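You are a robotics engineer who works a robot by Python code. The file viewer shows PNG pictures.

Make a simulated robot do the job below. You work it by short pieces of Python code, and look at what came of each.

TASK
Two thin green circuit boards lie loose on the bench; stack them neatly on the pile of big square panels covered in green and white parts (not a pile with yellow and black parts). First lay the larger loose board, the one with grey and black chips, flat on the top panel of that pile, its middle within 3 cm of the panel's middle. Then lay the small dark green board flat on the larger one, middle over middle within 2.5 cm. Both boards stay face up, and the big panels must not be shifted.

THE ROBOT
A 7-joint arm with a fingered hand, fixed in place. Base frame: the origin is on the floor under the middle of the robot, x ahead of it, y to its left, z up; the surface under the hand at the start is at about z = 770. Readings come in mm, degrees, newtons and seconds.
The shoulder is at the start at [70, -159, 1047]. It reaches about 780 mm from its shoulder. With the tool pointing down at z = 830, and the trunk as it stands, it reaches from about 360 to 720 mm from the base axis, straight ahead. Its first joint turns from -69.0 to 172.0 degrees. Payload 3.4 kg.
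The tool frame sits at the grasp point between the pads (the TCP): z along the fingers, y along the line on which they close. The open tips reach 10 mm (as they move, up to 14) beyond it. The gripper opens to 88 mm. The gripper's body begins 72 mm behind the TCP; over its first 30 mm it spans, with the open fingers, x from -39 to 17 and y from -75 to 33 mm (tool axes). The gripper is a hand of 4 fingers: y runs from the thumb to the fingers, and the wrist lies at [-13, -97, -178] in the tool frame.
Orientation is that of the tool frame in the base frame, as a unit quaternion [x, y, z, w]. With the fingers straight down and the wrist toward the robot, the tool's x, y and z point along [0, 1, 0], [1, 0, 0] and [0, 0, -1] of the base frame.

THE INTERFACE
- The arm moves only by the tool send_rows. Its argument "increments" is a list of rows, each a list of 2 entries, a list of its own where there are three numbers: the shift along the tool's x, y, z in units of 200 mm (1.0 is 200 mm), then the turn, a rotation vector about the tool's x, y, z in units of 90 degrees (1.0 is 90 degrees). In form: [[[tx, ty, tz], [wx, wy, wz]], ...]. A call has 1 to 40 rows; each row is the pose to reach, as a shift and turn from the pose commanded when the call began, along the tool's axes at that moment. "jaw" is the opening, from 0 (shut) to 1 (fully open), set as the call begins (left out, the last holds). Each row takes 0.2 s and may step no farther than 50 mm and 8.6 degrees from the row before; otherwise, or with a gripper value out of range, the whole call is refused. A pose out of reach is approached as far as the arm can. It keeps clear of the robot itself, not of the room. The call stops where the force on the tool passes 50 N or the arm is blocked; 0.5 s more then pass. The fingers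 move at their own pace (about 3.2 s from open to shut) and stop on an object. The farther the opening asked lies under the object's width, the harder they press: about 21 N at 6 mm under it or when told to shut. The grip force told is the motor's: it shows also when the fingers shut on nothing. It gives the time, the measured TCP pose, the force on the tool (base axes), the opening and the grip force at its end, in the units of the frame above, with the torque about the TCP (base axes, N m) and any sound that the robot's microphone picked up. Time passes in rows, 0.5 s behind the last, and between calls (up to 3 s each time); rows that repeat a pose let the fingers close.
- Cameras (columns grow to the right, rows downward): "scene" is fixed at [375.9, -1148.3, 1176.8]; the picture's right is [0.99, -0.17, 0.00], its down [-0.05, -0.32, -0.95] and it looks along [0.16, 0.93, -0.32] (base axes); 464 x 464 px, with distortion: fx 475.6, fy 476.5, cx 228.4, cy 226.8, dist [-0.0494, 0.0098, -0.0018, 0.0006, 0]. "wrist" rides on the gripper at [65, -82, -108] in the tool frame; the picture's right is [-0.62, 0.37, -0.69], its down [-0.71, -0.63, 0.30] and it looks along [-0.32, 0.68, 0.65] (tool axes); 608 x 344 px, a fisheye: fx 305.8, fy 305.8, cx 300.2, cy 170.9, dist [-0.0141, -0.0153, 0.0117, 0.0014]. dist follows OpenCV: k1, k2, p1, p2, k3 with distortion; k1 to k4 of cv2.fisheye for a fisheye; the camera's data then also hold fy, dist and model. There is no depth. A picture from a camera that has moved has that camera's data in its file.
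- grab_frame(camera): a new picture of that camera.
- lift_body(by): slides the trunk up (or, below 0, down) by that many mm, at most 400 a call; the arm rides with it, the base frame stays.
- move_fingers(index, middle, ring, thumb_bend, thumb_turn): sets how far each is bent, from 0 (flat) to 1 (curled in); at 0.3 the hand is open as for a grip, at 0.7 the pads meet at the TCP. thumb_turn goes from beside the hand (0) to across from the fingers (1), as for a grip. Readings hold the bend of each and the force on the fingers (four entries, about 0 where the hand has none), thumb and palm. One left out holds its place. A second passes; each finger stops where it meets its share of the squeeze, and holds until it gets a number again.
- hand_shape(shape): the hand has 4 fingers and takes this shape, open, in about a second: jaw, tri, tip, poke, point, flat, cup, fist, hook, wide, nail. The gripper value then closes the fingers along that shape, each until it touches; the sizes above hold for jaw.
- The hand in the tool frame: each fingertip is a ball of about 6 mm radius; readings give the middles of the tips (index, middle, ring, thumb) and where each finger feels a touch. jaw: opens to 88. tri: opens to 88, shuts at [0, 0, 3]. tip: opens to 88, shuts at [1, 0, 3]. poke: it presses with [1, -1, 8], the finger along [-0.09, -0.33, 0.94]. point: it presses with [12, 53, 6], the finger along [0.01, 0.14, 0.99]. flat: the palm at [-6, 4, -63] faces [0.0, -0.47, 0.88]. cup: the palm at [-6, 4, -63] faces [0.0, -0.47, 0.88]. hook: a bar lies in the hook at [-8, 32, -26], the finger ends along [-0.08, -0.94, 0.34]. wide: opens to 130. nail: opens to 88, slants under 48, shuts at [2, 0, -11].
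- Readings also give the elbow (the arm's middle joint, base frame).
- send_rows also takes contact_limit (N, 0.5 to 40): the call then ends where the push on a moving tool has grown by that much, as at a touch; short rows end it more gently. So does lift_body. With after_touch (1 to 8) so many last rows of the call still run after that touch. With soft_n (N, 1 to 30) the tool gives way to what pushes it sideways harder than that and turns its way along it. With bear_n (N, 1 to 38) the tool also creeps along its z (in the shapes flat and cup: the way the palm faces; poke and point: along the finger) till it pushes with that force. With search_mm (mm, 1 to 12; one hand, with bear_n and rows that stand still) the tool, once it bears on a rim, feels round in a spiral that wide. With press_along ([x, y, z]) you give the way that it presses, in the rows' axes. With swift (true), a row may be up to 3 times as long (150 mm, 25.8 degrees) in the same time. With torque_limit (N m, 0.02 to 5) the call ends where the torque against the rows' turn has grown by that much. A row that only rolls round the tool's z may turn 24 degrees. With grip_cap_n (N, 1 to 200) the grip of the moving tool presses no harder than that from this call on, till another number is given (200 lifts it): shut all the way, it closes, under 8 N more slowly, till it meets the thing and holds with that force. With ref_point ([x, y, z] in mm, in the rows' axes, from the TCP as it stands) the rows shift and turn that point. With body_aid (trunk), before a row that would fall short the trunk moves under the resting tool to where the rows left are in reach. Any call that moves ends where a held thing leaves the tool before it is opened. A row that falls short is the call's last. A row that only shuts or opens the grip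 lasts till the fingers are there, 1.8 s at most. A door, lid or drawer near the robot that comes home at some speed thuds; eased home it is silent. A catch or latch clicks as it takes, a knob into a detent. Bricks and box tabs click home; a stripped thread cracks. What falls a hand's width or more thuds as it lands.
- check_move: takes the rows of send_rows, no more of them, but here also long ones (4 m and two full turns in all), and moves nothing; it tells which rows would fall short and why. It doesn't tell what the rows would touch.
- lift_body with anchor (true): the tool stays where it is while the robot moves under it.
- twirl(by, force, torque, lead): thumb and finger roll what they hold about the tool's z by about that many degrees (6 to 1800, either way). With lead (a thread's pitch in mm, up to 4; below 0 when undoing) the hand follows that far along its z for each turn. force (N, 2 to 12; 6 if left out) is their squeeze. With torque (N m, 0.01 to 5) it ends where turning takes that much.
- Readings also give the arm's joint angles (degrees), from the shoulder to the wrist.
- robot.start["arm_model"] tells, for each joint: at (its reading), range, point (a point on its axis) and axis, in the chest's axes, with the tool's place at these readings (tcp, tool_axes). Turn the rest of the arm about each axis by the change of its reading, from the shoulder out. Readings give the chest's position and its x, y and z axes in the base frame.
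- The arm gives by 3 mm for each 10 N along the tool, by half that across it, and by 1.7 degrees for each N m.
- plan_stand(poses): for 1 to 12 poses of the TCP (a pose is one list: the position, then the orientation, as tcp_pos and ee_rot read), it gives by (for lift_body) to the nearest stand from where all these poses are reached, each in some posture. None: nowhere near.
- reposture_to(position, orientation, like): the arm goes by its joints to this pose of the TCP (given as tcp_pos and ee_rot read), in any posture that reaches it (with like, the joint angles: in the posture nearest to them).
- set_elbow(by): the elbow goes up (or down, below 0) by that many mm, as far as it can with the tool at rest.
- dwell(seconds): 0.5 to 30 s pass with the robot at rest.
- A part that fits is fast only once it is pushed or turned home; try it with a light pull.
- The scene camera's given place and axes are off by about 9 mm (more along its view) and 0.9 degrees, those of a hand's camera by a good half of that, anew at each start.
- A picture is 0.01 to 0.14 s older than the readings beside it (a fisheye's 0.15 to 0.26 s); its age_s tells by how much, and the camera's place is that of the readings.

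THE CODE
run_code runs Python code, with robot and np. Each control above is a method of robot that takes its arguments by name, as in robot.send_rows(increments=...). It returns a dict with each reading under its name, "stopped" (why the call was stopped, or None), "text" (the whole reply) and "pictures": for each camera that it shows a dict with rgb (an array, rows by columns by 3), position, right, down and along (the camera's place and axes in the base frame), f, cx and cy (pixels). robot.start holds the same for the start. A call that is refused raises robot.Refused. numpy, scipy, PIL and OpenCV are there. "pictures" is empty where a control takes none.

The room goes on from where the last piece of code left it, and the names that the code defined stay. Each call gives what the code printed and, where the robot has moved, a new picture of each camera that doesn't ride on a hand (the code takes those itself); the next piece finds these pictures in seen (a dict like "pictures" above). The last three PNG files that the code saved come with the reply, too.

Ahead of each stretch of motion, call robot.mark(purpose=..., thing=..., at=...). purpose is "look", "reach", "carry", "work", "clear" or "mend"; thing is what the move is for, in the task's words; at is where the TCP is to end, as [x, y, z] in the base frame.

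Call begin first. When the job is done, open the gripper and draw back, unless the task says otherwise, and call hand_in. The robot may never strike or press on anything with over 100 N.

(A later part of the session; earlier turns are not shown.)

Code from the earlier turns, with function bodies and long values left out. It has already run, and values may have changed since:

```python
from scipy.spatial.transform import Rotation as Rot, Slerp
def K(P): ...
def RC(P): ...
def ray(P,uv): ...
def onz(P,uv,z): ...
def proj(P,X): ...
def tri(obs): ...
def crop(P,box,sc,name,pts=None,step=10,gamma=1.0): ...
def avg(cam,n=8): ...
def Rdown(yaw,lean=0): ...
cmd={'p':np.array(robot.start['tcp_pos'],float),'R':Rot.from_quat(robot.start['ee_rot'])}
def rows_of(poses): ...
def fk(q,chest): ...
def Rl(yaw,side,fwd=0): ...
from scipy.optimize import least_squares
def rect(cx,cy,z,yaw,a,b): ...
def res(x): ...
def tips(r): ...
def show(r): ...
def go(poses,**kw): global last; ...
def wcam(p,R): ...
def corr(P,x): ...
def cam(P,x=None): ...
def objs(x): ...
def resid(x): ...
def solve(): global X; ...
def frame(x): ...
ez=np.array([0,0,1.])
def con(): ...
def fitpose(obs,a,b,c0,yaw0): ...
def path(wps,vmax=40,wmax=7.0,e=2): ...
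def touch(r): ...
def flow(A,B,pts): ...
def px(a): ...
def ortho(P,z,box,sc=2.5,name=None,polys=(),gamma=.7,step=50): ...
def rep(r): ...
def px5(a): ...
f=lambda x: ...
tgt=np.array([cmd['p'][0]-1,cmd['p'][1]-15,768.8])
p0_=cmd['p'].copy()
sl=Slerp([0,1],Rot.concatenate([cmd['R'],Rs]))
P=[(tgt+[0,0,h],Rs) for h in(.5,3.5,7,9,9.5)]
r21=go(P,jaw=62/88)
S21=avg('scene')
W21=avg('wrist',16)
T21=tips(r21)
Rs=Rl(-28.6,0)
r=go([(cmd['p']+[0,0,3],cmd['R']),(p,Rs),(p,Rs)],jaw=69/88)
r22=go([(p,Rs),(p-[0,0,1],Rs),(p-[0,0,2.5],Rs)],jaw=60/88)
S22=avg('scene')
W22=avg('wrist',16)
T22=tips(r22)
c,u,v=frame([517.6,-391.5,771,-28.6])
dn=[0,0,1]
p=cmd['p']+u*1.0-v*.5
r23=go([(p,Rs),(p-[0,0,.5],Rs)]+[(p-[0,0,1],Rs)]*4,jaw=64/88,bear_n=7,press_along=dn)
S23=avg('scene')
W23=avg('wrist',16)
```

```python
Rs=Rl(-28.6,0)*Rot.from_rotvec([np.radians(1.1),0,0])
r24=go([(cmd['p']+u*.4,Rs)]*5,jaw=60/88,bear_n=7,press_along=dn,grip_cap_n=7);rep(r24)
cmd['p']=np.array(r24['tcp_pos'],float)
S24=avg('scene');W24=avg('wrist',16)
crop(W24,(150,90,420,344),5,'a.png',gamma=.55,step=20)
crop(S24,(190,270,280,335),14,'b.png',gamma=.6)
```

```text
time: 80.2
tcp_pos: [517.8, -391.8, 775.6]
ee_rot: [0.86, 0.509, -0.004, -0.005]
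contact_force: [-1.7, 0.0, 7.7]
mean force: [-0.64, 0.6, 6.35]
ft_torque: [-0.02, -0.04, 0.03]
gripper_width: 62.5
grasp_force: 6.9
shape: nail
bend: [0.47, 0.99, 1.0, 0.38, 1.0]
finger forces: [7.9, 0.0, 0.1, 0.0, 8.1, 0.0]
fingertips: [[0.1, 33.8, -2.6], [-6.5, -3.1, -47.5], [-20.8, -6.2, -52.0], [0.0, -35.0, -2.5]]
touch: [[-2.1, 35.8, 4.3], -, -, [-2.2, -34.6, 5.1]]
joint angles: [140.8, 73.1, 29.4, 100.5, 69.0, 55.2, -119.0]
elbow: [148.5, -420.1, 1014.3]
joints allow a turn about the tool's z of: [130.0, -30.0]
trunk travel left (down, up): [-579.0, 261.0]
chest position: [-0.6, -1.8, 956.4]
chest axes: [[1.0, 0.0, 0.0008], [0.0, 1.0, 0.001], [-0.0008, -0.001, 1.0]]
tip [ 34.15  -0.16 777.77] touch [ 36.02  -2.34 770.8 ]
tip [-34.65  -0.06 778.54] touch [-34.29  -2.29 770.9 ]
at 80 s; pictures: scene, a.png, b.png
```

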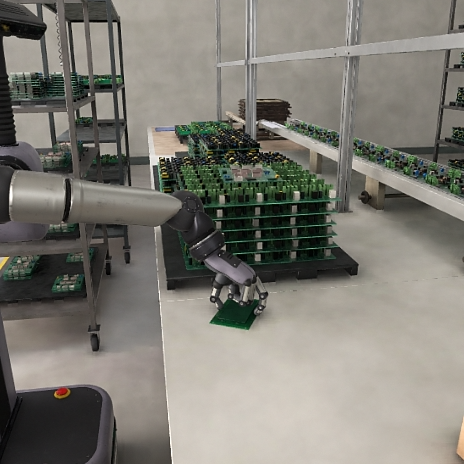

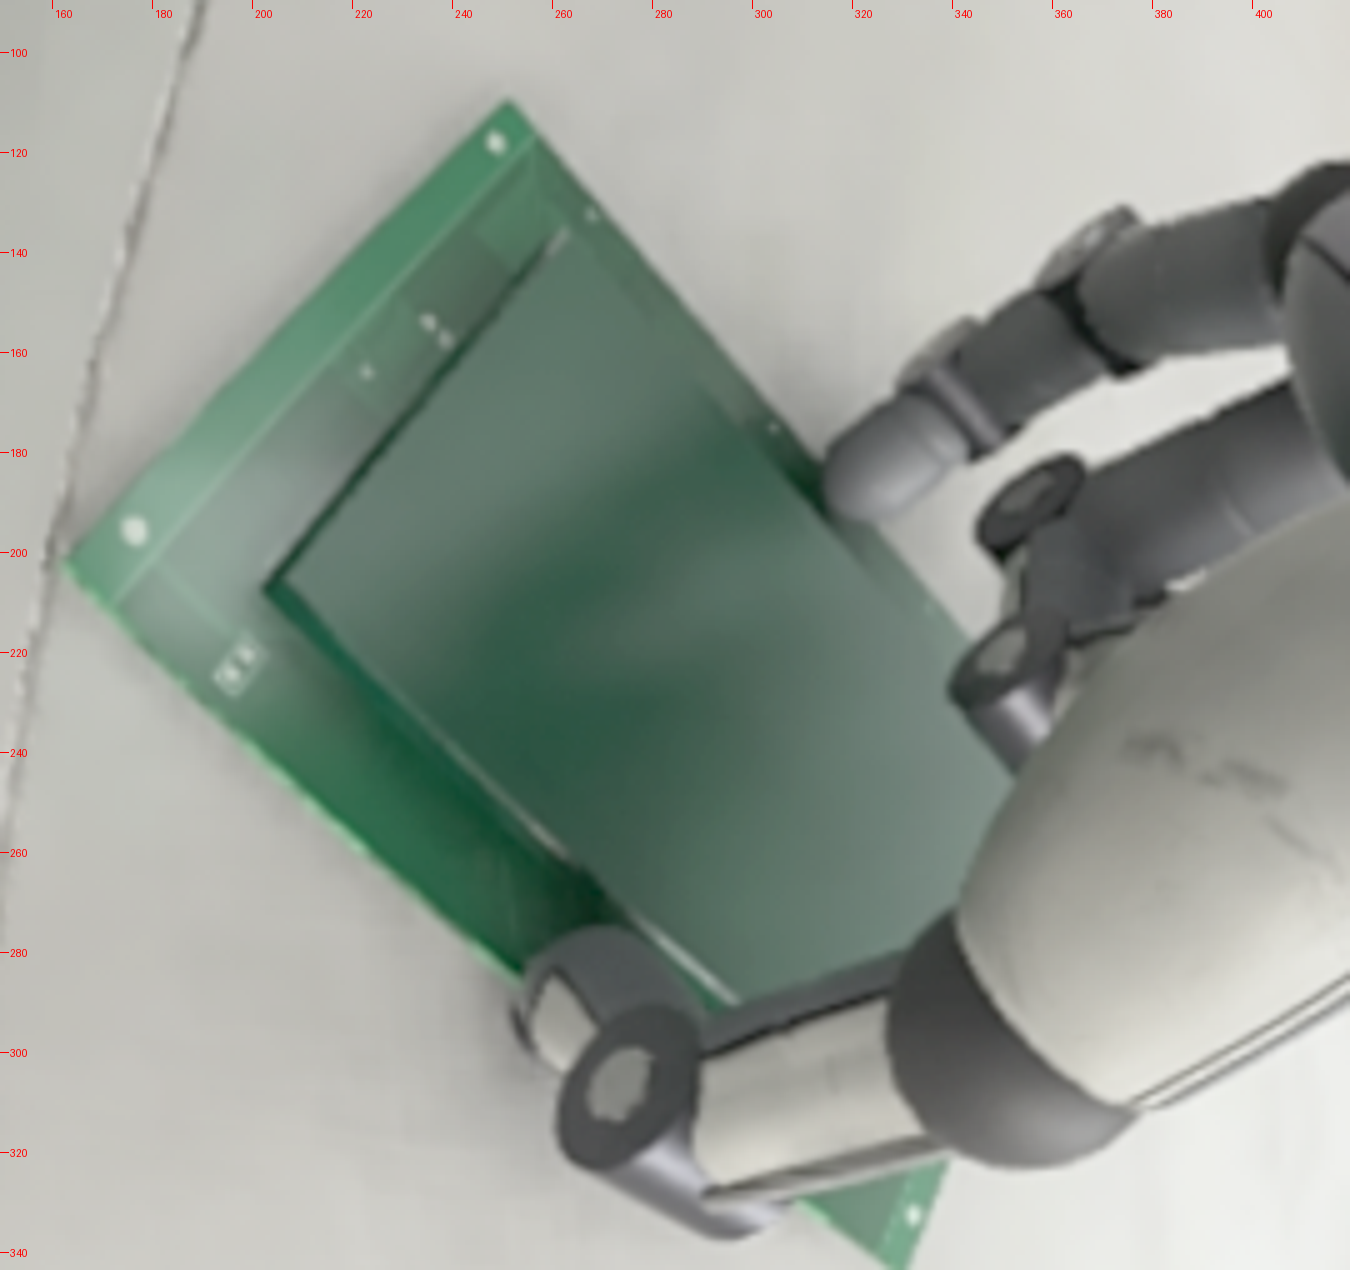

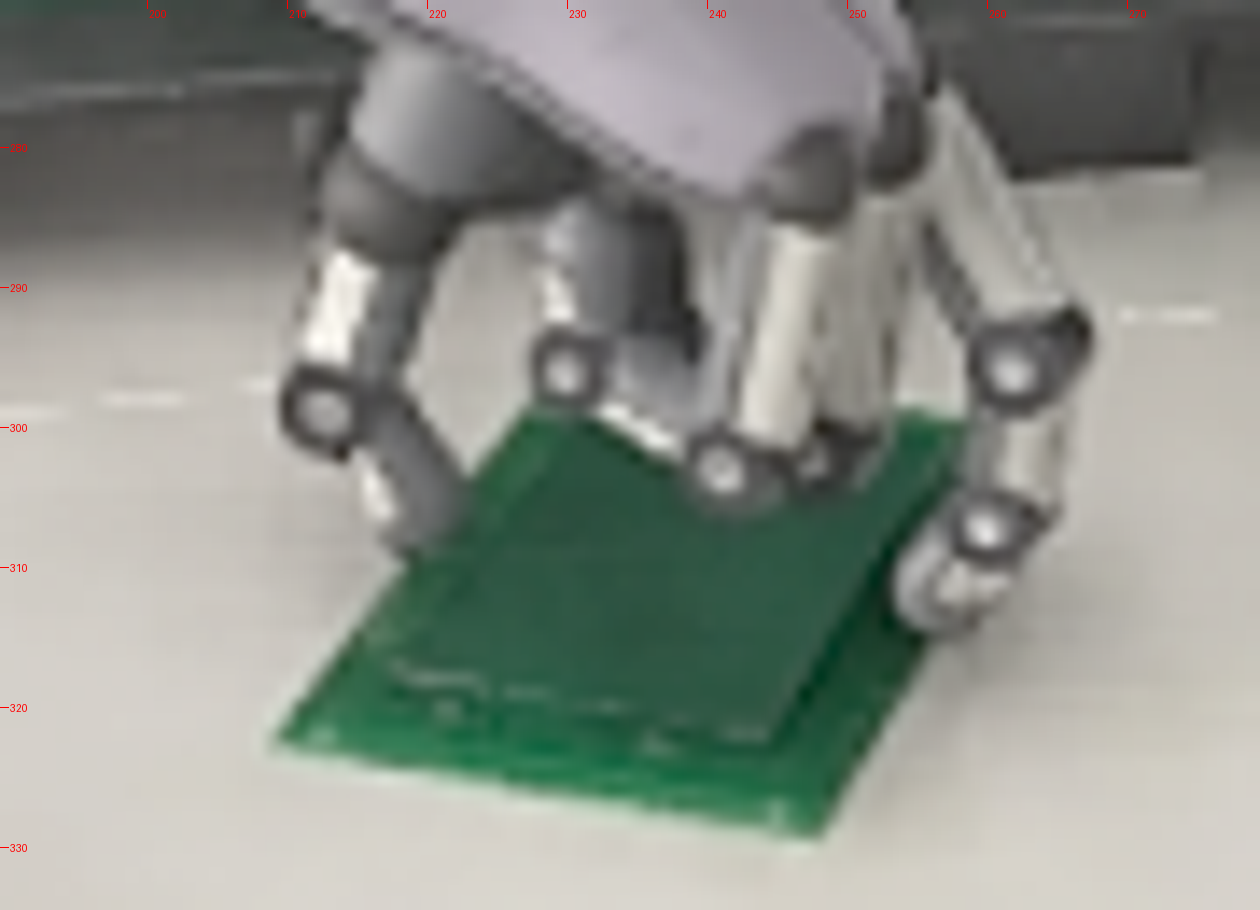

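```python
r=go([(cmd['p'],Rs)]*2,jaw=0,bear_n=6,press_along=dn,grip_cap_n=7);rep(r)
cmd['p']=np.array(r['tcp_pos'],float);W25a=avg('wrist',16)
robot.mark(purpose='carry',thing='small dark green board',at=[603,-76,965])
pg=cmd['p'].copy()
r25=go([(pg+[0,0,h],Rs) for h in(1.5,3.5,6,9,12,14.5,16)]);rep(r25)
S25=avg('scene');W25=avg('wrist',16)
FS=(np.array([[495,142],[134,530],[913,1215],[590,215],[429,322],[366,372]])/5-.5)+[150,90]
def slip(A,B,FS=FS):
    d0=FS+flow(W24,A,FS);d=d0+flow(A,B,d0);C=cam(W24);Ms=onz(C,d0,771);o=c.copy()
    f=lambda x:(proj(C,Rot.from_rotvec(np.radians(x[3]*u+x[4]*v+x[5]*ez)).apply(Ms-o)+o+x[0]*u+x[1]*v+x[2]*ez)-d).ravel()
    r=least_squares(f,np.zeros(6));print('slip',r.x,np.abs(r.fun).max());return r.x
slip(W24,W25a);slip(W25a,W25)
crop(W25,(150,90,420,344),5,'a.png',gamma=.55,step=20)
crop(S25,(190,265,280,335),14,'b.png',gamma=.6)
```

```text
time: 81.0
tcp_pos: [518.1, -391.7, 775.6]
ee_rot: [0.861, 0.509, -0.003, -0.005]
contact_force: [-1.6, -0.9, 6.9]
mean force: [-1.28, 0.02, 6.28]
ft_torque: [-0.04, -0.03, 0.0]
gripper_width: 62.5
grasp_force: 7.1
shape: nail
bend: [0.47, 1.0, 1.0, 0.38, 1.0]
finger forces: [7.8, 0.0, 0.0, 0.0, 7.8, 0.1]
fingertips: [[0.1, 33.8, -2.6], [-7.5, -2.3, -49.2], [-20.9, -3.1, -55.6], [0.0, -35.0, -2.5]]
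touch: [[-2.1, 34.8, 4.6], -, -, [-2.9, -35.0, 5.8]]
joint angles: [140.7, 72.9, 29.4, 100.4, 69.0, 55.3, -118.8]
elbow: [151.1, -426.3, 1016.4]
joints allow a turn about the tool's z of: [130.0, -30.0]
trunk travel left (down, up): [-579.0, 261.0]
chest position: [-0.7, -2.1, 956.4]
chest axes: [[1.0, -0.0001, 0.0008], [0.0001, 1.0, 0.0013], [-0.0008, -0.0013, 1.0]]
tip [ 34.36   0.03 777.81] touch [ 35.25  -2.19 770.6 ]
tip [-34.43   0.2  778.51] touch [-34.54  -2.66 770.2 ]
time: 82.7
tcp_pos: [518.4, -392.3, 786.7]
ee_rot: [0.861, 0.509, -0.005, -0.008]
contact_force: [-0.5, -0.2, -0.4]
ft_torque: [0.0, 0.02, 0.01]
gripper_width: 62.7
grasp_force: 6.6
shape: nail
bend: [0.46, 1.0, 1.0, 0.38, 1.0]
finger forces: [4.9, 0.0, 0.0, 0.0, 4.8, 0.0]
fingertips: [[-0.7, 35.0, -1.6], [-7.5, -2.3, -49.2], [-20.9, -3.1, -55.6], [0.0, -35.0, -2.5]]
touch: [[-4.0, 34.5, 4.2], -, -, [-2.5, -34.4, 5.0]]
joint angles: [142.3, 72.9, 29.9, 100.3, 70.6, 57.0, -120.3]
elbow: [150.6, -423.7, 1018.0]
joints allow a turn about the tool's z of: [130.0, -30.0]
trunk travel left (down, up): [-579.0, 261.0]
chest position: [-0.0, -2.0, 957.1]
chest axes: [[1.0, 0.0, -0.0004], [0.0, 1.0, 0.0018], [0.0004, -0.0018, 1.0]]
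tip [ 36.11  -1.15 787.64] touch [ 35.47  -4.47 781.9 ]
tip [-33.86  -0.18 789.86] touch [-33.38  -2.71 782.4 ]
slip [-0.05  0.07  0.   -0.02  0.    0.09] 0.09726108911075926
slip [-30.27   5.2   28.11  -3.89 -80.98   8.69] 32.62694511781953
at 83 s; pictures: scene, a.png, b.png
```

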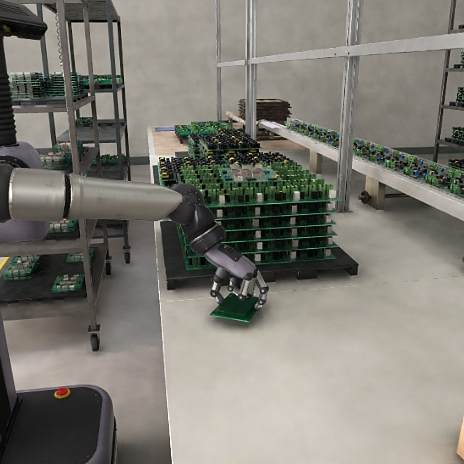

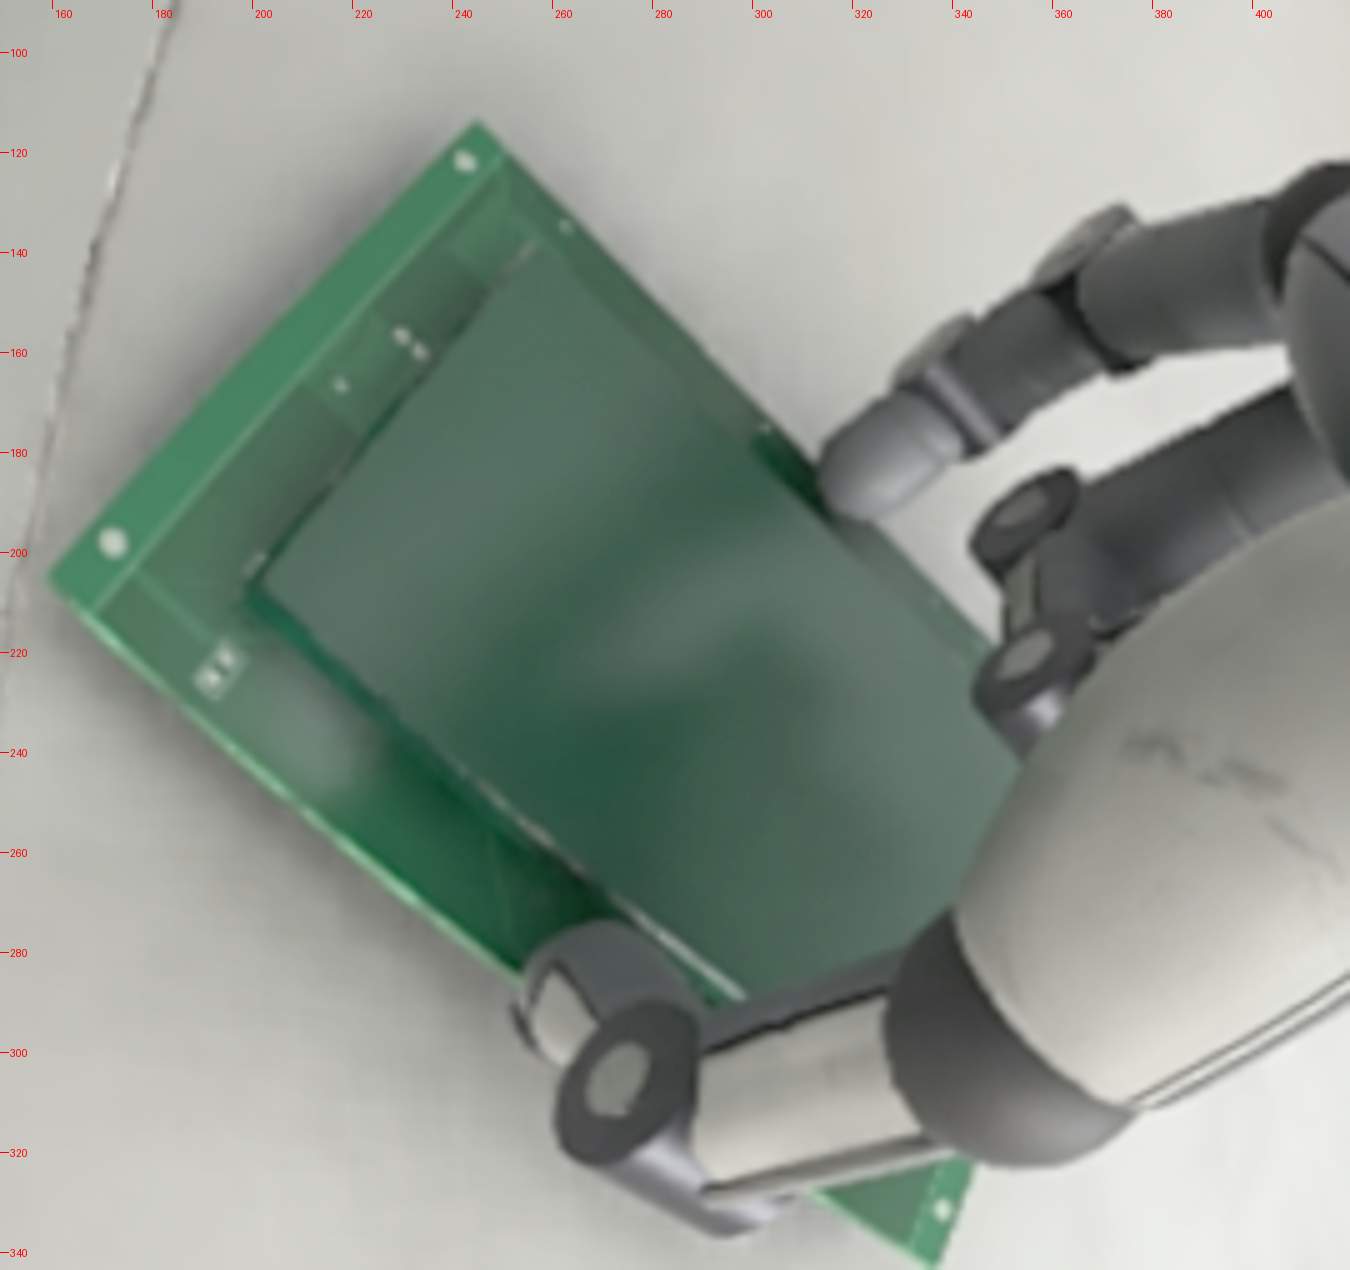

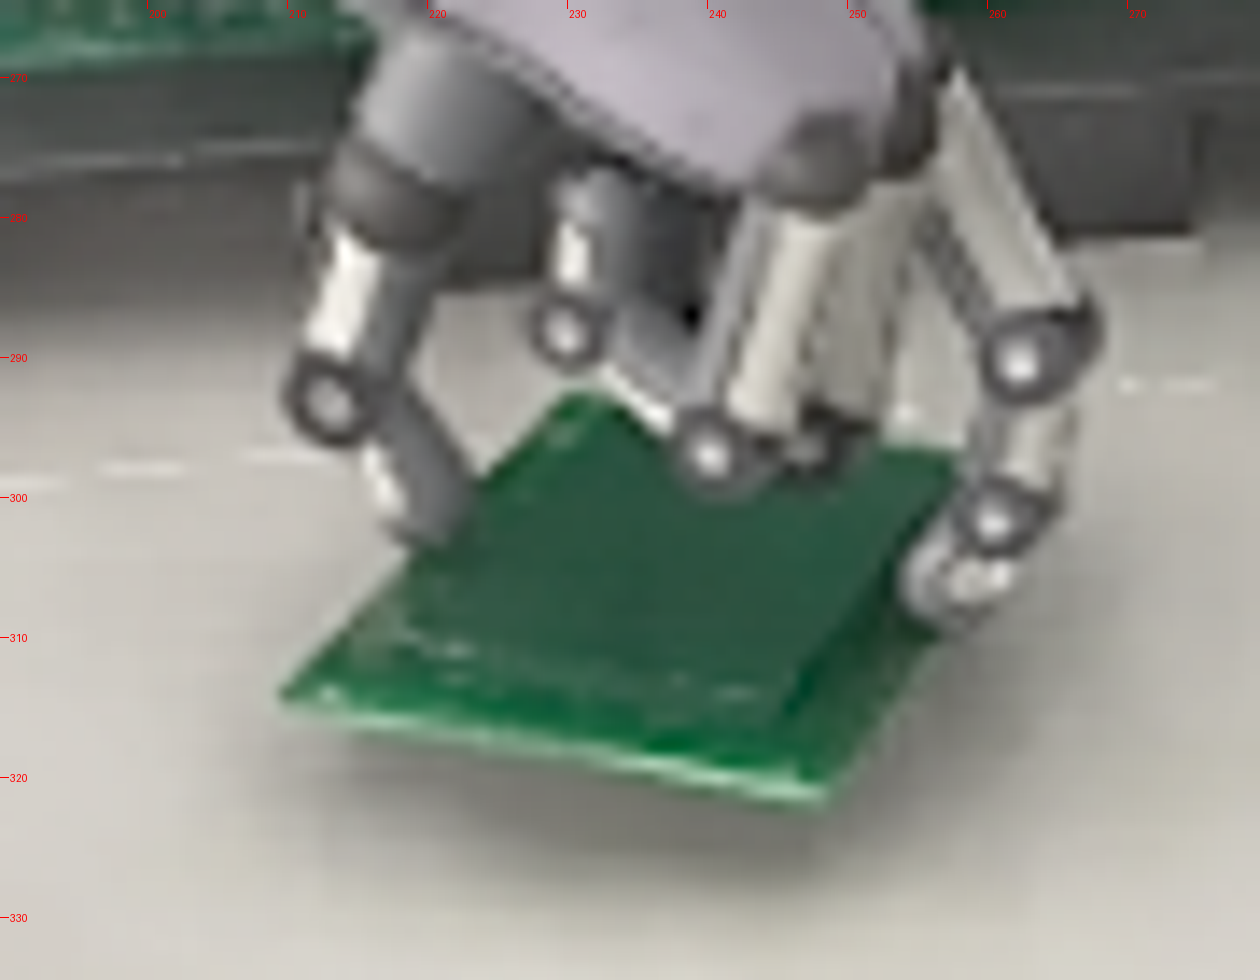

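```python
def slipd(d):
    C=cam(W24);Ms=onz(C,FS,771);o=c-v*3
    f=lambda x:(proj(C,Rot.from_rotvec(np.radians(x[3]*u+x[4]*v+x[5]*ez)).apply(Ms-o)+o+x[0]*u+x[1]*v+x[2]*ez)-d).ravel()
    r=least_squares(f,np.zeros(6),loss='soft_l1');print('slip',r.x,np.abs(r.fun).max());return r.x
d25=(np.array([[465,161],[113,542],[943,1210],[566,227],[402,335],[340,385]])/5-.5)+[150,90];slipd(d25)
r26=robot.dwell(seconds=2.0);print(r26['text']);rep(r26)
S26=avg('scene');W26=avg('wrist',16)
fl=flow(W25,W26,d25);print(fl);d26=d25+fl;slipd(d26)
crop(W26,(150,90,420,344),5,'a.png',gamma=.55,step=20)
crop(S26,(190,265,280,335),14,'b.png',gamma=.6)
```

```text
slip [ 0.48  0.41 -0.32 -5.28  0.09  0.11] 0.18917530461499155
time: 84.7
tcp_pos: [517.3, -392.3, 785.6]
ee_rot: [0.861, 0.509, -0.006, -0.008]
contact_force: [-0.3, 0.3, 0.4]
mean force: [-0.03, 0.22, -0.27]
ft_torque: [0.03, -0.02, -0.03]
gripper_width: 62.9
grasp_force: 7.5
shape: nail
bend: [0.46, 1.0, 1.0, 0.38, 1.0]
finger forces: [5.0, 0.1, 0.0, 0.0, 4.9, 0.0]
fingertips: [[-0.7, 35.0, -1.6], [-7.5, -2.3, -49.2], [-20.9, -3.1, -55.6], [0.0, -35.0, -2.5]]
touch: [[-4.0, 35.1, 3.6], -, -, [-3.4, -34.6, 5.3]]
joint angles: [142.4, 73.1, 29.8, 100.4, 70.6, 57.1, -120.5]
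elbow: [146.2, -421.9, 1017.8]
trunk travel left (down, up): [-579.0, 261.0]
chest position: [-0.0, -2.0, 957.1]
chest axes: [[1.0, 0.0, -0.0004], [0.0, 1.0, 0.0018], [0.0004, -0.0018, 1.0]]
tip [ 35.14  -1.68 786.51] touch [ 35.17  -4.97 781.3 ]
tip [-34.82  -0.71 788.8 ] touch [-34.53  -4.14 781.  ]
[[ 0.13 -0.09]
 [ 0.05 -0.4 ]
 [-0.21 -0.16]
 [-0.08  0.07]
 [ 0.08 -0.15]
 [ 0.14 -0.23]]
slip [ 0.6   0.43 -0.46 -5.24  0.2   0.02] 0.17192369633454518
at 85 s; pictures: scene, a.png, b.png
```

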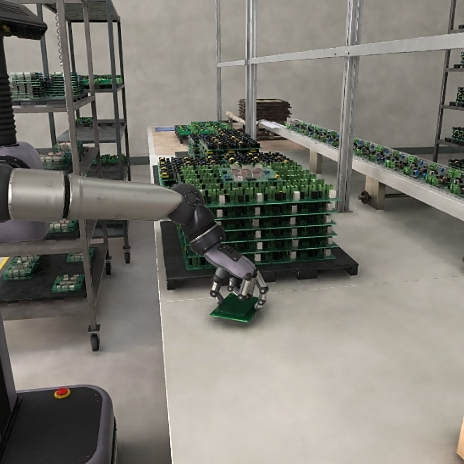

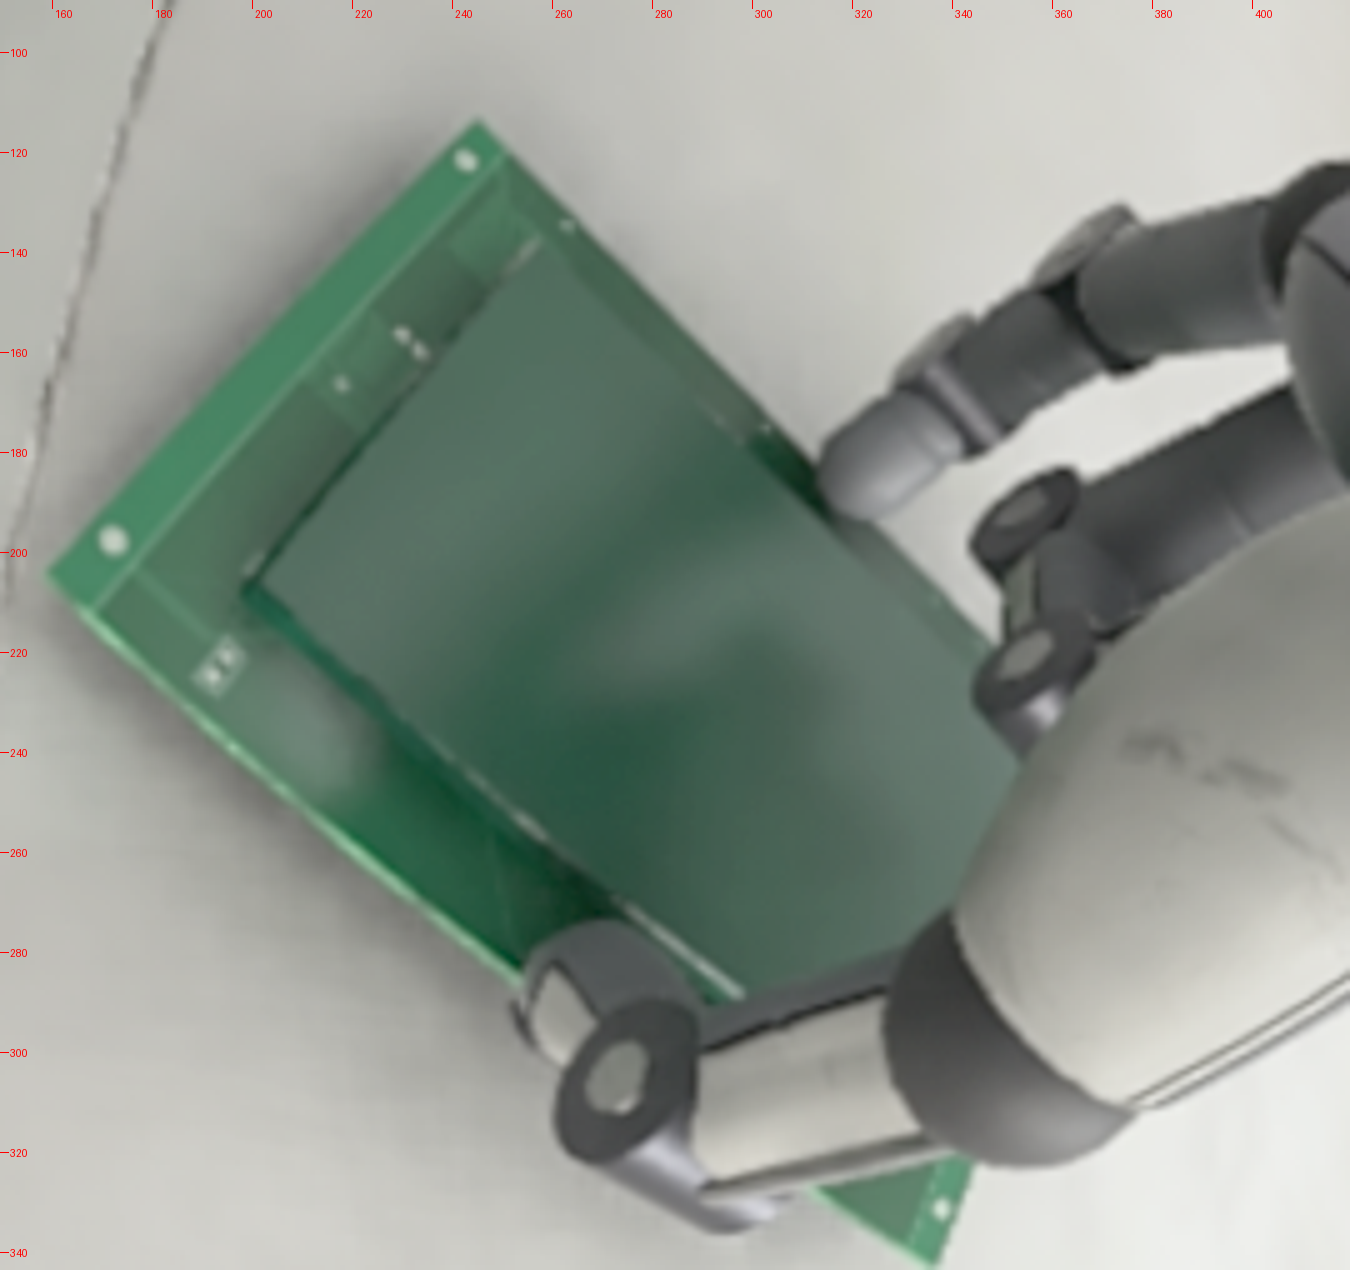

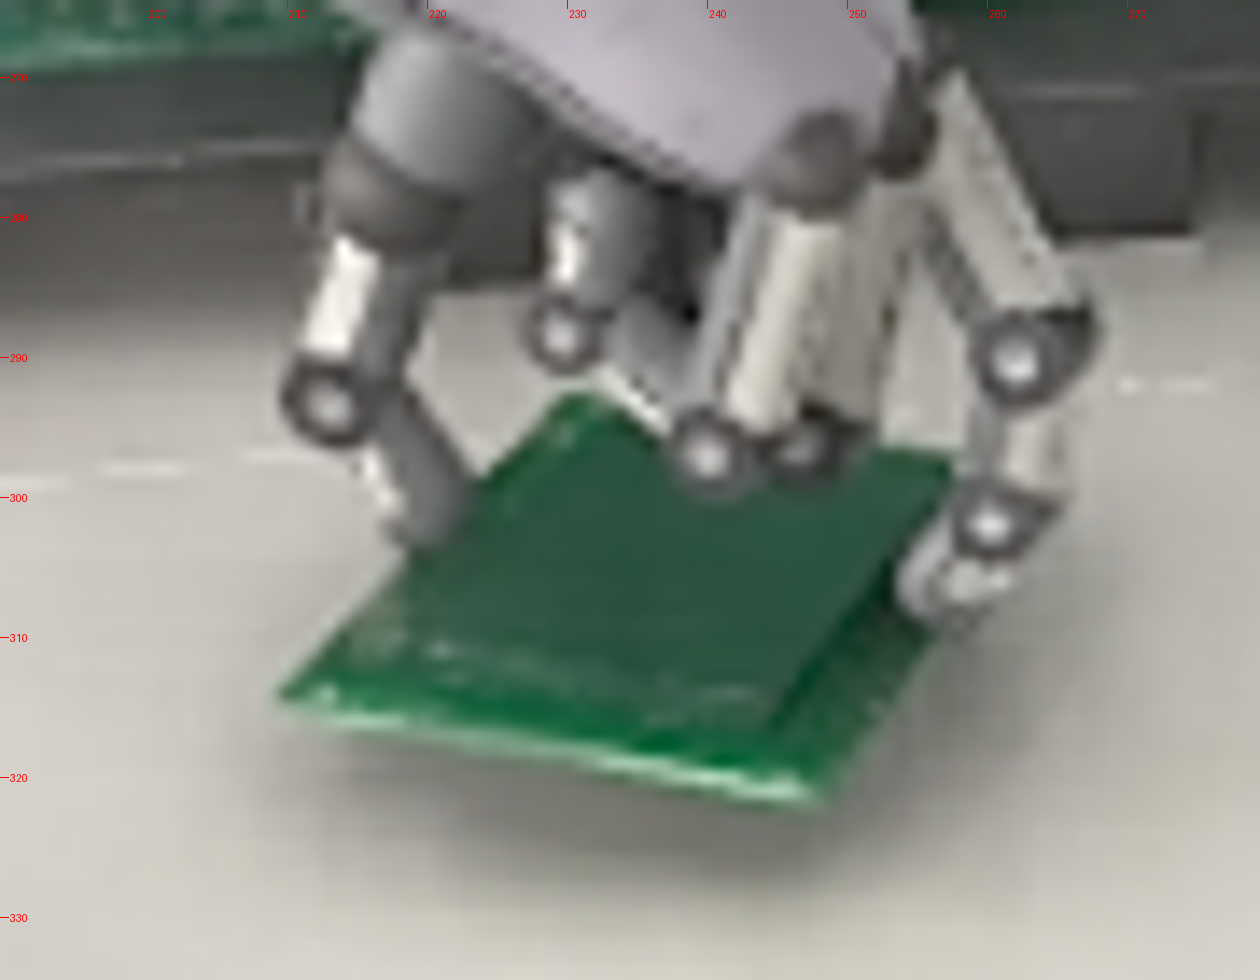

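```python
cmd['p']=np.array([517.8,-392.2,786.1])
def Rx(yaw,side,t=.7): return Rl(yaw,side)*Rot.from_rotvec([np.radians(t),0,0])
Rf=Rx(-3.3,5.0,.6);pf=np.array([602.3,-76.3,976.])
Pa=path([([520,-390,860],Rx(-27,3)),([527,-378,945],Rx(-23,5)),([538,-335,984],Rx(-19,5))],vmax=8.5,e=4)
ck=robot.check_move(increments=rows_of(Pa[::2]+[([570,-220,986],Rx(-11,5)),([595,-120,985],Rx(-5,5)),(pf,Rf),(pf-[0,0,16],Rf),(pf+[-30,0,100],Rf)]))['text'];print(len(Pa),ck)
if ck.startswith('every'):
    r27=go(Pa)
    S27=avg('scene');W27=avg('wrist',16)
    fl=flow(W26,W27,d26);print(fl);d27=d26+fl;slipd(d27)
    crop(W27,(150,90,420,344),5,'a.png',gamma=.55,step=20)
```

```text
30 every row is in reach
fingertips at the last pose, as now bent (base frame): [[607.0, -78.0, 1078.0], [570.0, -87.0, 1124.0], [567.0, -101.0, 1129.0], [537.0, -74.0, 1078.0]]
time: 91.0
tcp_pos: [537.6, -334.1, 984.3]
ee_rot: [0.814, 0.579, 0.033, -0.031]
contact_force: [0.1, 0.0, 0.1]
ft_torque: [0.01, -0.01, 0.02]
gripper_width: 62.9
grasp_force: 7.2
shape: nail
bend: [0.46, 1.0, 1.0, 0.38, 1.0]
finger forces: [5.0, 0.0, 0.0, 0.0, 5.0, 0.0]
fingertips: [[-0.7, 35.0, -1.6], [-7.5, -2.3, -49.2], [-20.9, -3.1, -55.6], [-0.3, -34.1, -2.0]]
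touch: [[-3.7, 35.2, 3.8], -, -, [-3.3, -34.9, 5.5]]
joint angles: [152.4, 59.6, 43.4, 86.7, 98.1, 70.7, -140.3]
elbow: [160.2, -390.1, 1087.9]
joints allow a turn about the tool's z of: [100.0, -20.0]
trunk travel left (down, up): [-579.0, 261.0]
chest position: [0.1, -1.9, 957.1]
chest axes: [[1.0, 0.0, -0.0005], [0.0, 1.0, 0.0017], [0.0005, -0.0017, 1.0]]
[[  0.35   0.64]
 [  0.37   0.02]
 [ -0.38  -0.27]
 [ -0.84   0.1 ]
 [  0.25  -0.  ]
 [-10.07  10.24]]
slip [ 0.95  0.24 -1.16 -5.67 -0.17 -0.03] 9.766794332193228
at 91 s; pictures: scene, a.png
```

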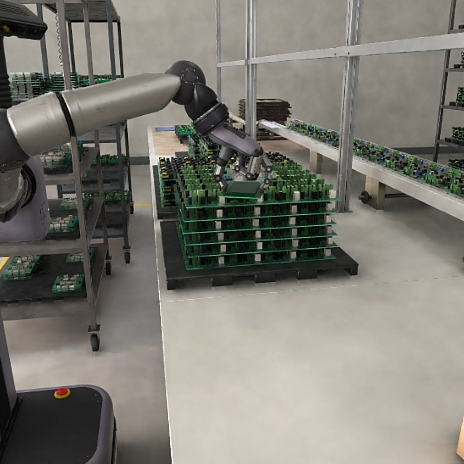

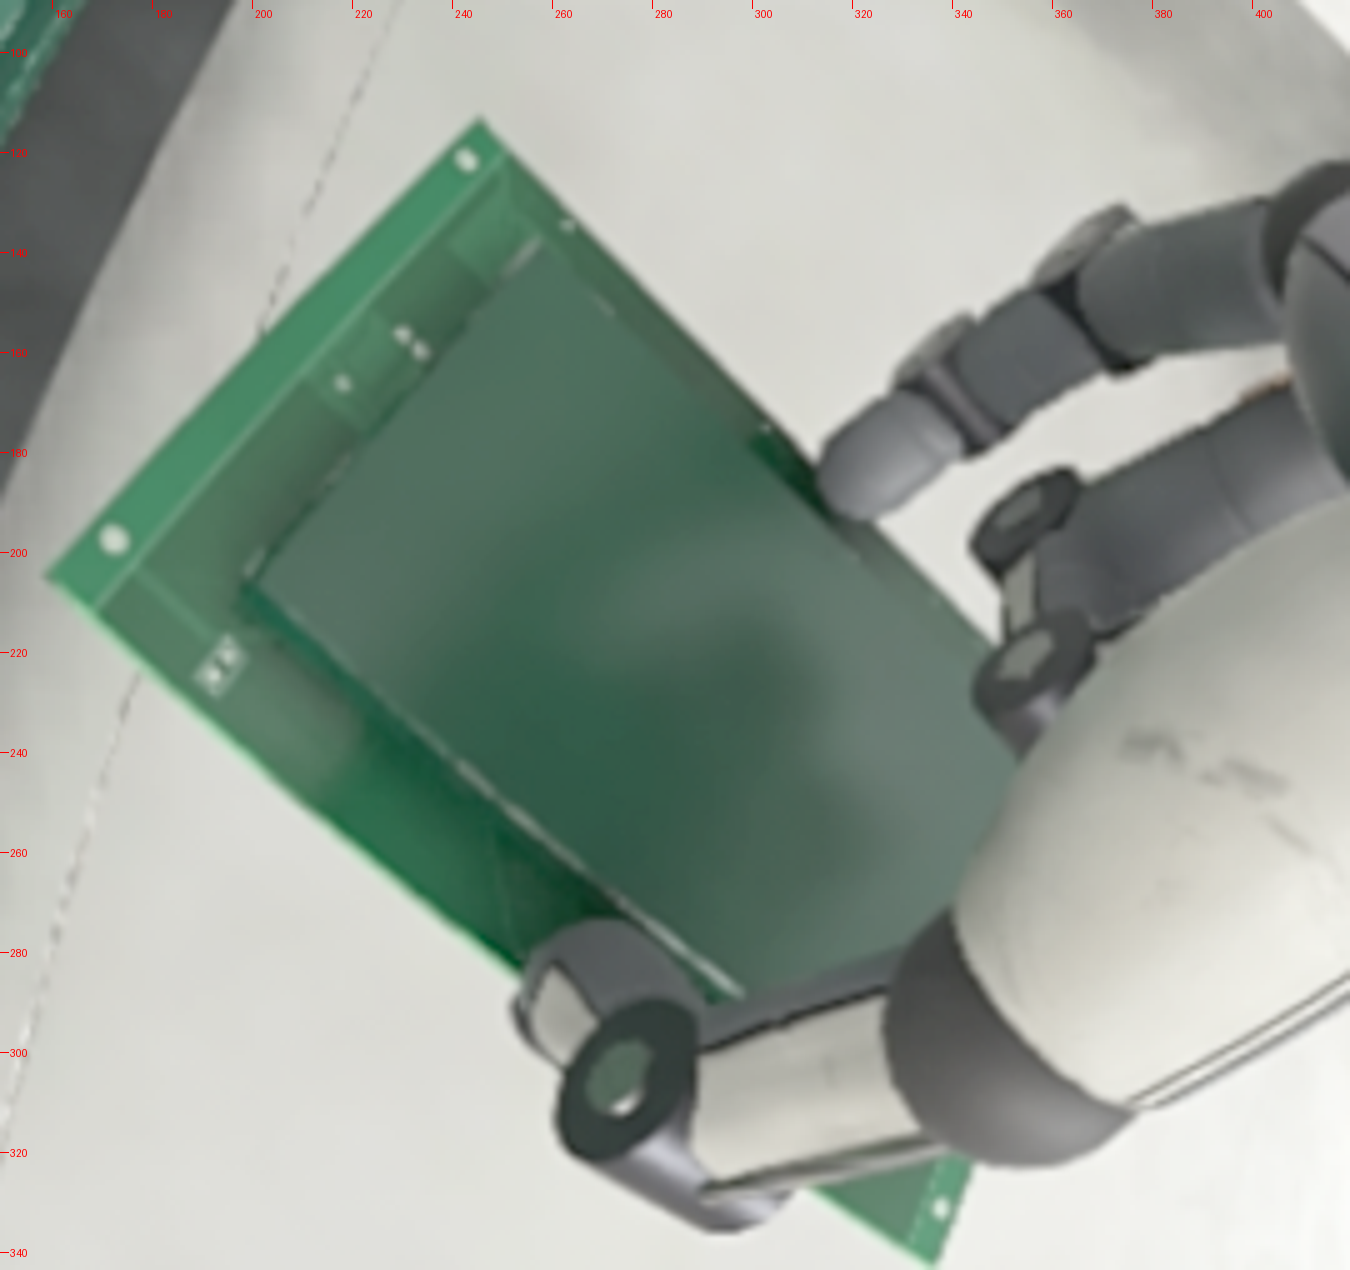

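```python
Pb=path([([570,-220,986],Rx(-11,5)),([595,-115,983],Rx(-5,5)),(pf,Rf)],vmax=12,e=4)
ck=robot.check_move(increments=rows_of(Pb+[(pf-[0,0,16],Rf)]))['text'];print(len(Pb),ck)
if ck.startswith('every'):
    r28=go(Pb)
    S28=avg('scene');W28=avg('wrist',16)
    BIG=rect(602.8,-75.8,950.3,-3.5,130.6,161.8)
    crop(W28,(0,0,608,344),2,'a.png',step=20,gamma=.7,pts=proj(cam(W28),BIG))
    crop(S28,(165,110,355,230),7,'b.png')
    ortho(W28,950.3,(480,730,-200,50),sc=4,name='c.png',polys=[BIG]);
    sc_=(np.array([[479,116],[43,574],[935,1267]])/5-.5)+[150,90]
    Q=onz(cam(W28),sc_,r28['tcp_pos'][2]-4);print(Q,(Q[0]+Q[2])/2)
```

```text
27 every row is in reach
fingertips at the last pose, as now bent (base frame): [[637.0, -78.0, 962.0], [600.0, -87.0, 1008.0], [597.0, -101.0, 1013.0], [568.0, -74.0, 962.0]]
time: 96.9
tcp_pos: [603.7, -75.7, 975.5]
ee_rot: [0.727, 0.685, 0.028, -0.034]
contact_force: [0.4, 0.4, -0.5]
ft_torque: [-0.02, 0.03, 0.01]
gripper_width: 62.9
grasp_force: 7.3
shape: nail
bend: [0.46, 1.0, 1.0, 0.38, 1.0]
finger forces: [4.9, 0.0, 0.0, 0.1, 5.0, 0.1]
fingertips: [[-0.7, 35.0, -1.6], [-7.5, -2.3, -49.2], [-20.9, -3.1, -55.6], [-0.3, -34.1, -2.0]]
touch: [[-3.4, 35.1, 3.9], -, -, [-3.1, -34.6, 4.4]]
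joint angles: [135.5, 26.6, 56.0, 77.4, 107.3, 61.7, -130.4]
elbow: [264.5, -263.3, 1133.4]
joints allow a turn about the tool's z of: [80.0, -30.0]
trunk travel left (down, up): [-579.0, 261.0]
chest position: [0.0, -1.2, 955.8]
chest axes: [[1.0, 0.0, -0.0008], [0.0, 1.0, 0.001], [0.0008, -0.001, 1.0]]
[[ 642.88  -22.14  971.5 ]
 [ 571.32  -17.42  971.5 ]
 [ 564.39 -129.27  971.5 ]] [603.63 -75.71 971.5 ]
at 97 s; pictures: scene, a.png, b.png, c.png
```

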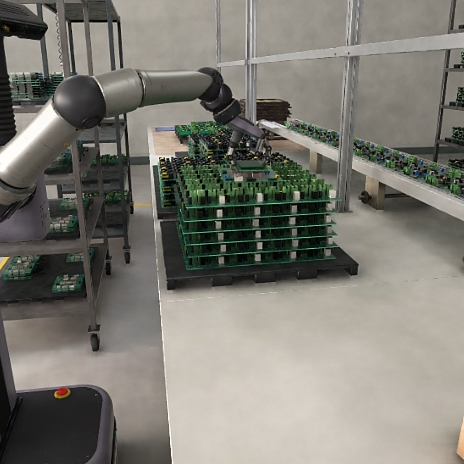

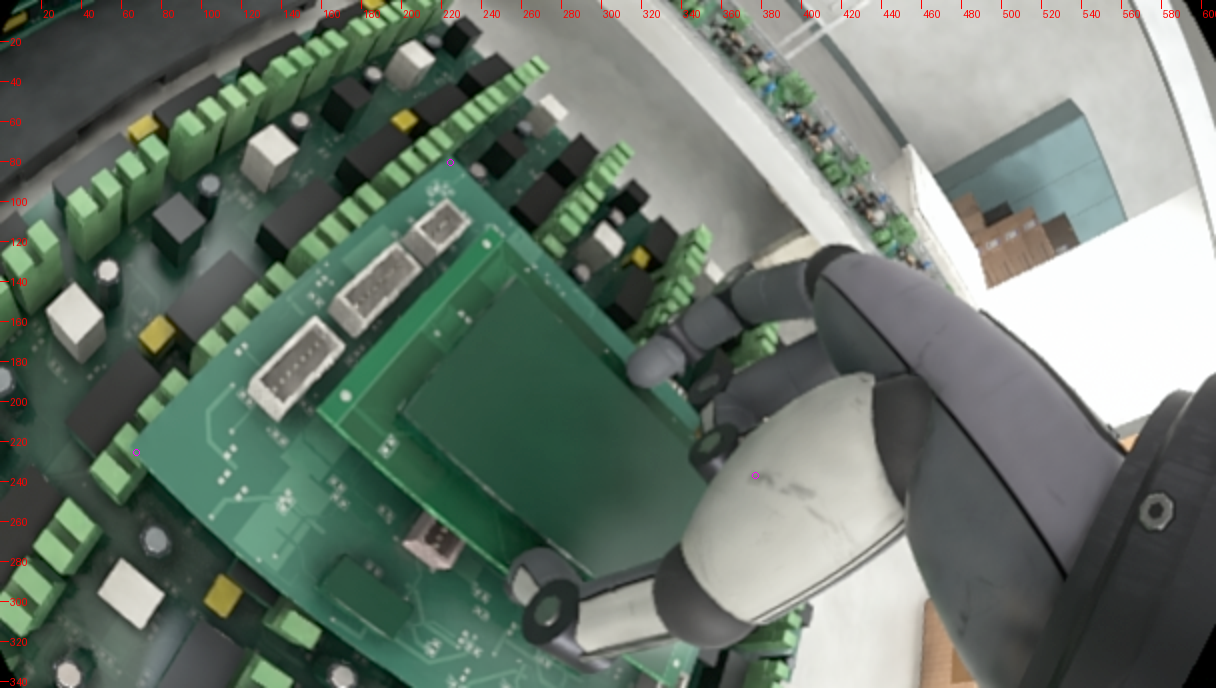

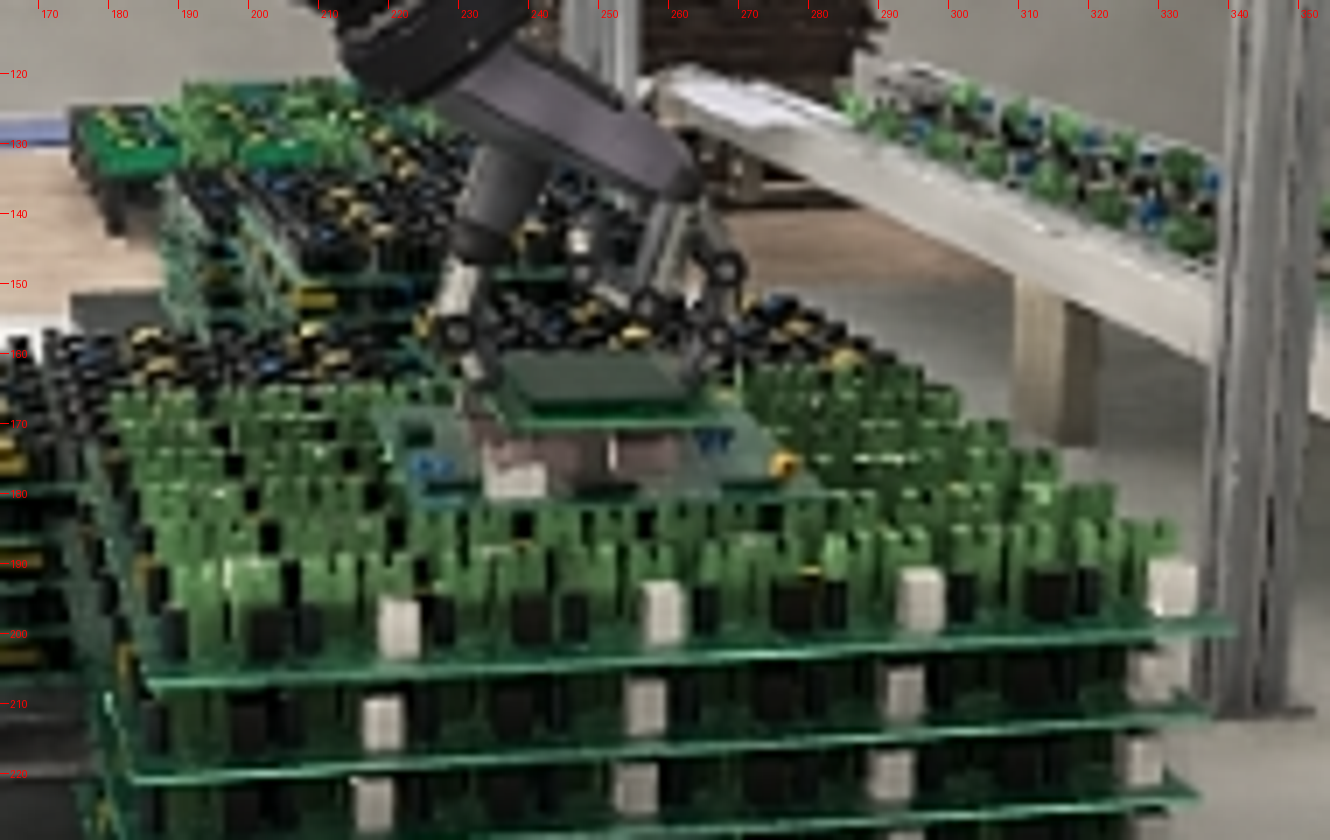

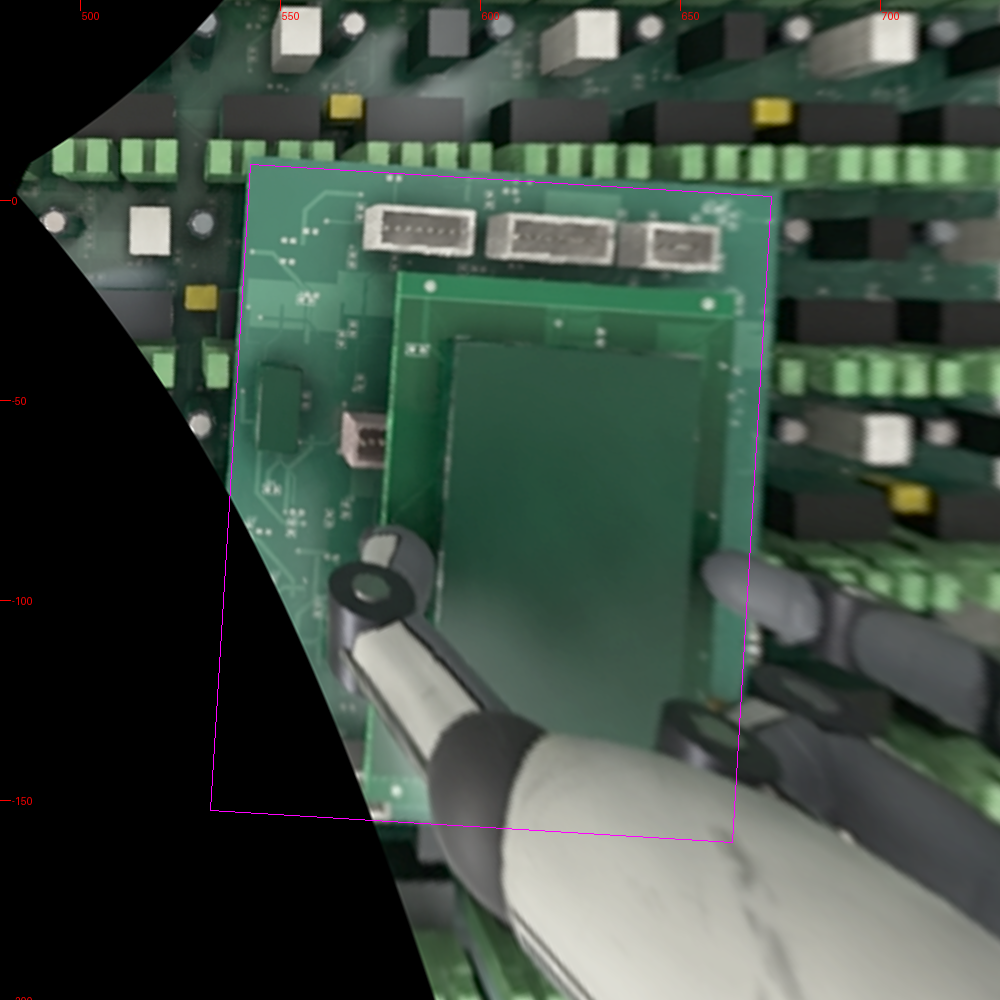

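```python
P=[(np.array([602.5,-75.8,z]),Rf) for z in(974.5,972,969.5,967.8,966.6,965.6,964.7,963.9,963.1,962.3,961.5,960.7,960)]
r29=go(P,contact_limit=1.8);cmd['R']=Rf;print(touch(r29))
S29=avg('scene');W29=avg('wrist',16)
crop(W29,(0,0,608,344),2,'a.png',step=20,gamma=.7)
crop(S29,(200,135,300,195),13,'b.png',gamma=.8)
```

```text
time: 99.2
tcp_pos: [602.2, -75.9, 966.8]
ee_rot: [0.727, 0.685, 0.028, -0.034]
contact_force: [0.8, 0.4, -0.1]
ft_torque: [0.04, 0.01, 0.0]
gripper_width: 62.9
grasp_force: 6.9
shape: nail
bend: [0.46, 1.0, 1.0, 0.38, 1.0]
finger forces: [5.3, 0.0, 0.0, 0.1, 5.0, 0.1]
fingertips: [[-0.7, 35.0, -1.6], [-7.5, -2.3, -49.2], [-20.9, -3.1, -55.6], [-0.3, -34.1, -2.0]]
touch: [[-3.9, 35.0, 3.7], -, -, [-2.8, -35.1, 5.2]]
joint angles: [135.0, 27.0, 55.5, 78.9, 106.3, 60.5, -129.1]
elbow: [266.7, -266.9, 1130.6]
joints allow a turn about the tool's z of: [80.0, -30.0]
trunk travel left (down, up): [-579.0, 261.0]
chest position: [-0.1, -1.2, 955.7]
chest axes: [[1.0, 0.0, -0.0008], [0.0, 1.0, 0.001], [0.0008, -0.001, 1.0]]
stopped in row 9: the force on the tool changed by as much as was asked; the commanded pose now lies on the row's line, as far along as the tool got
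[array([636.9, -81.5, 962.4]), None, None, array([567. , -76.2, 961.8])]
at 99 s; pictures: scene, a.png, b.png
```

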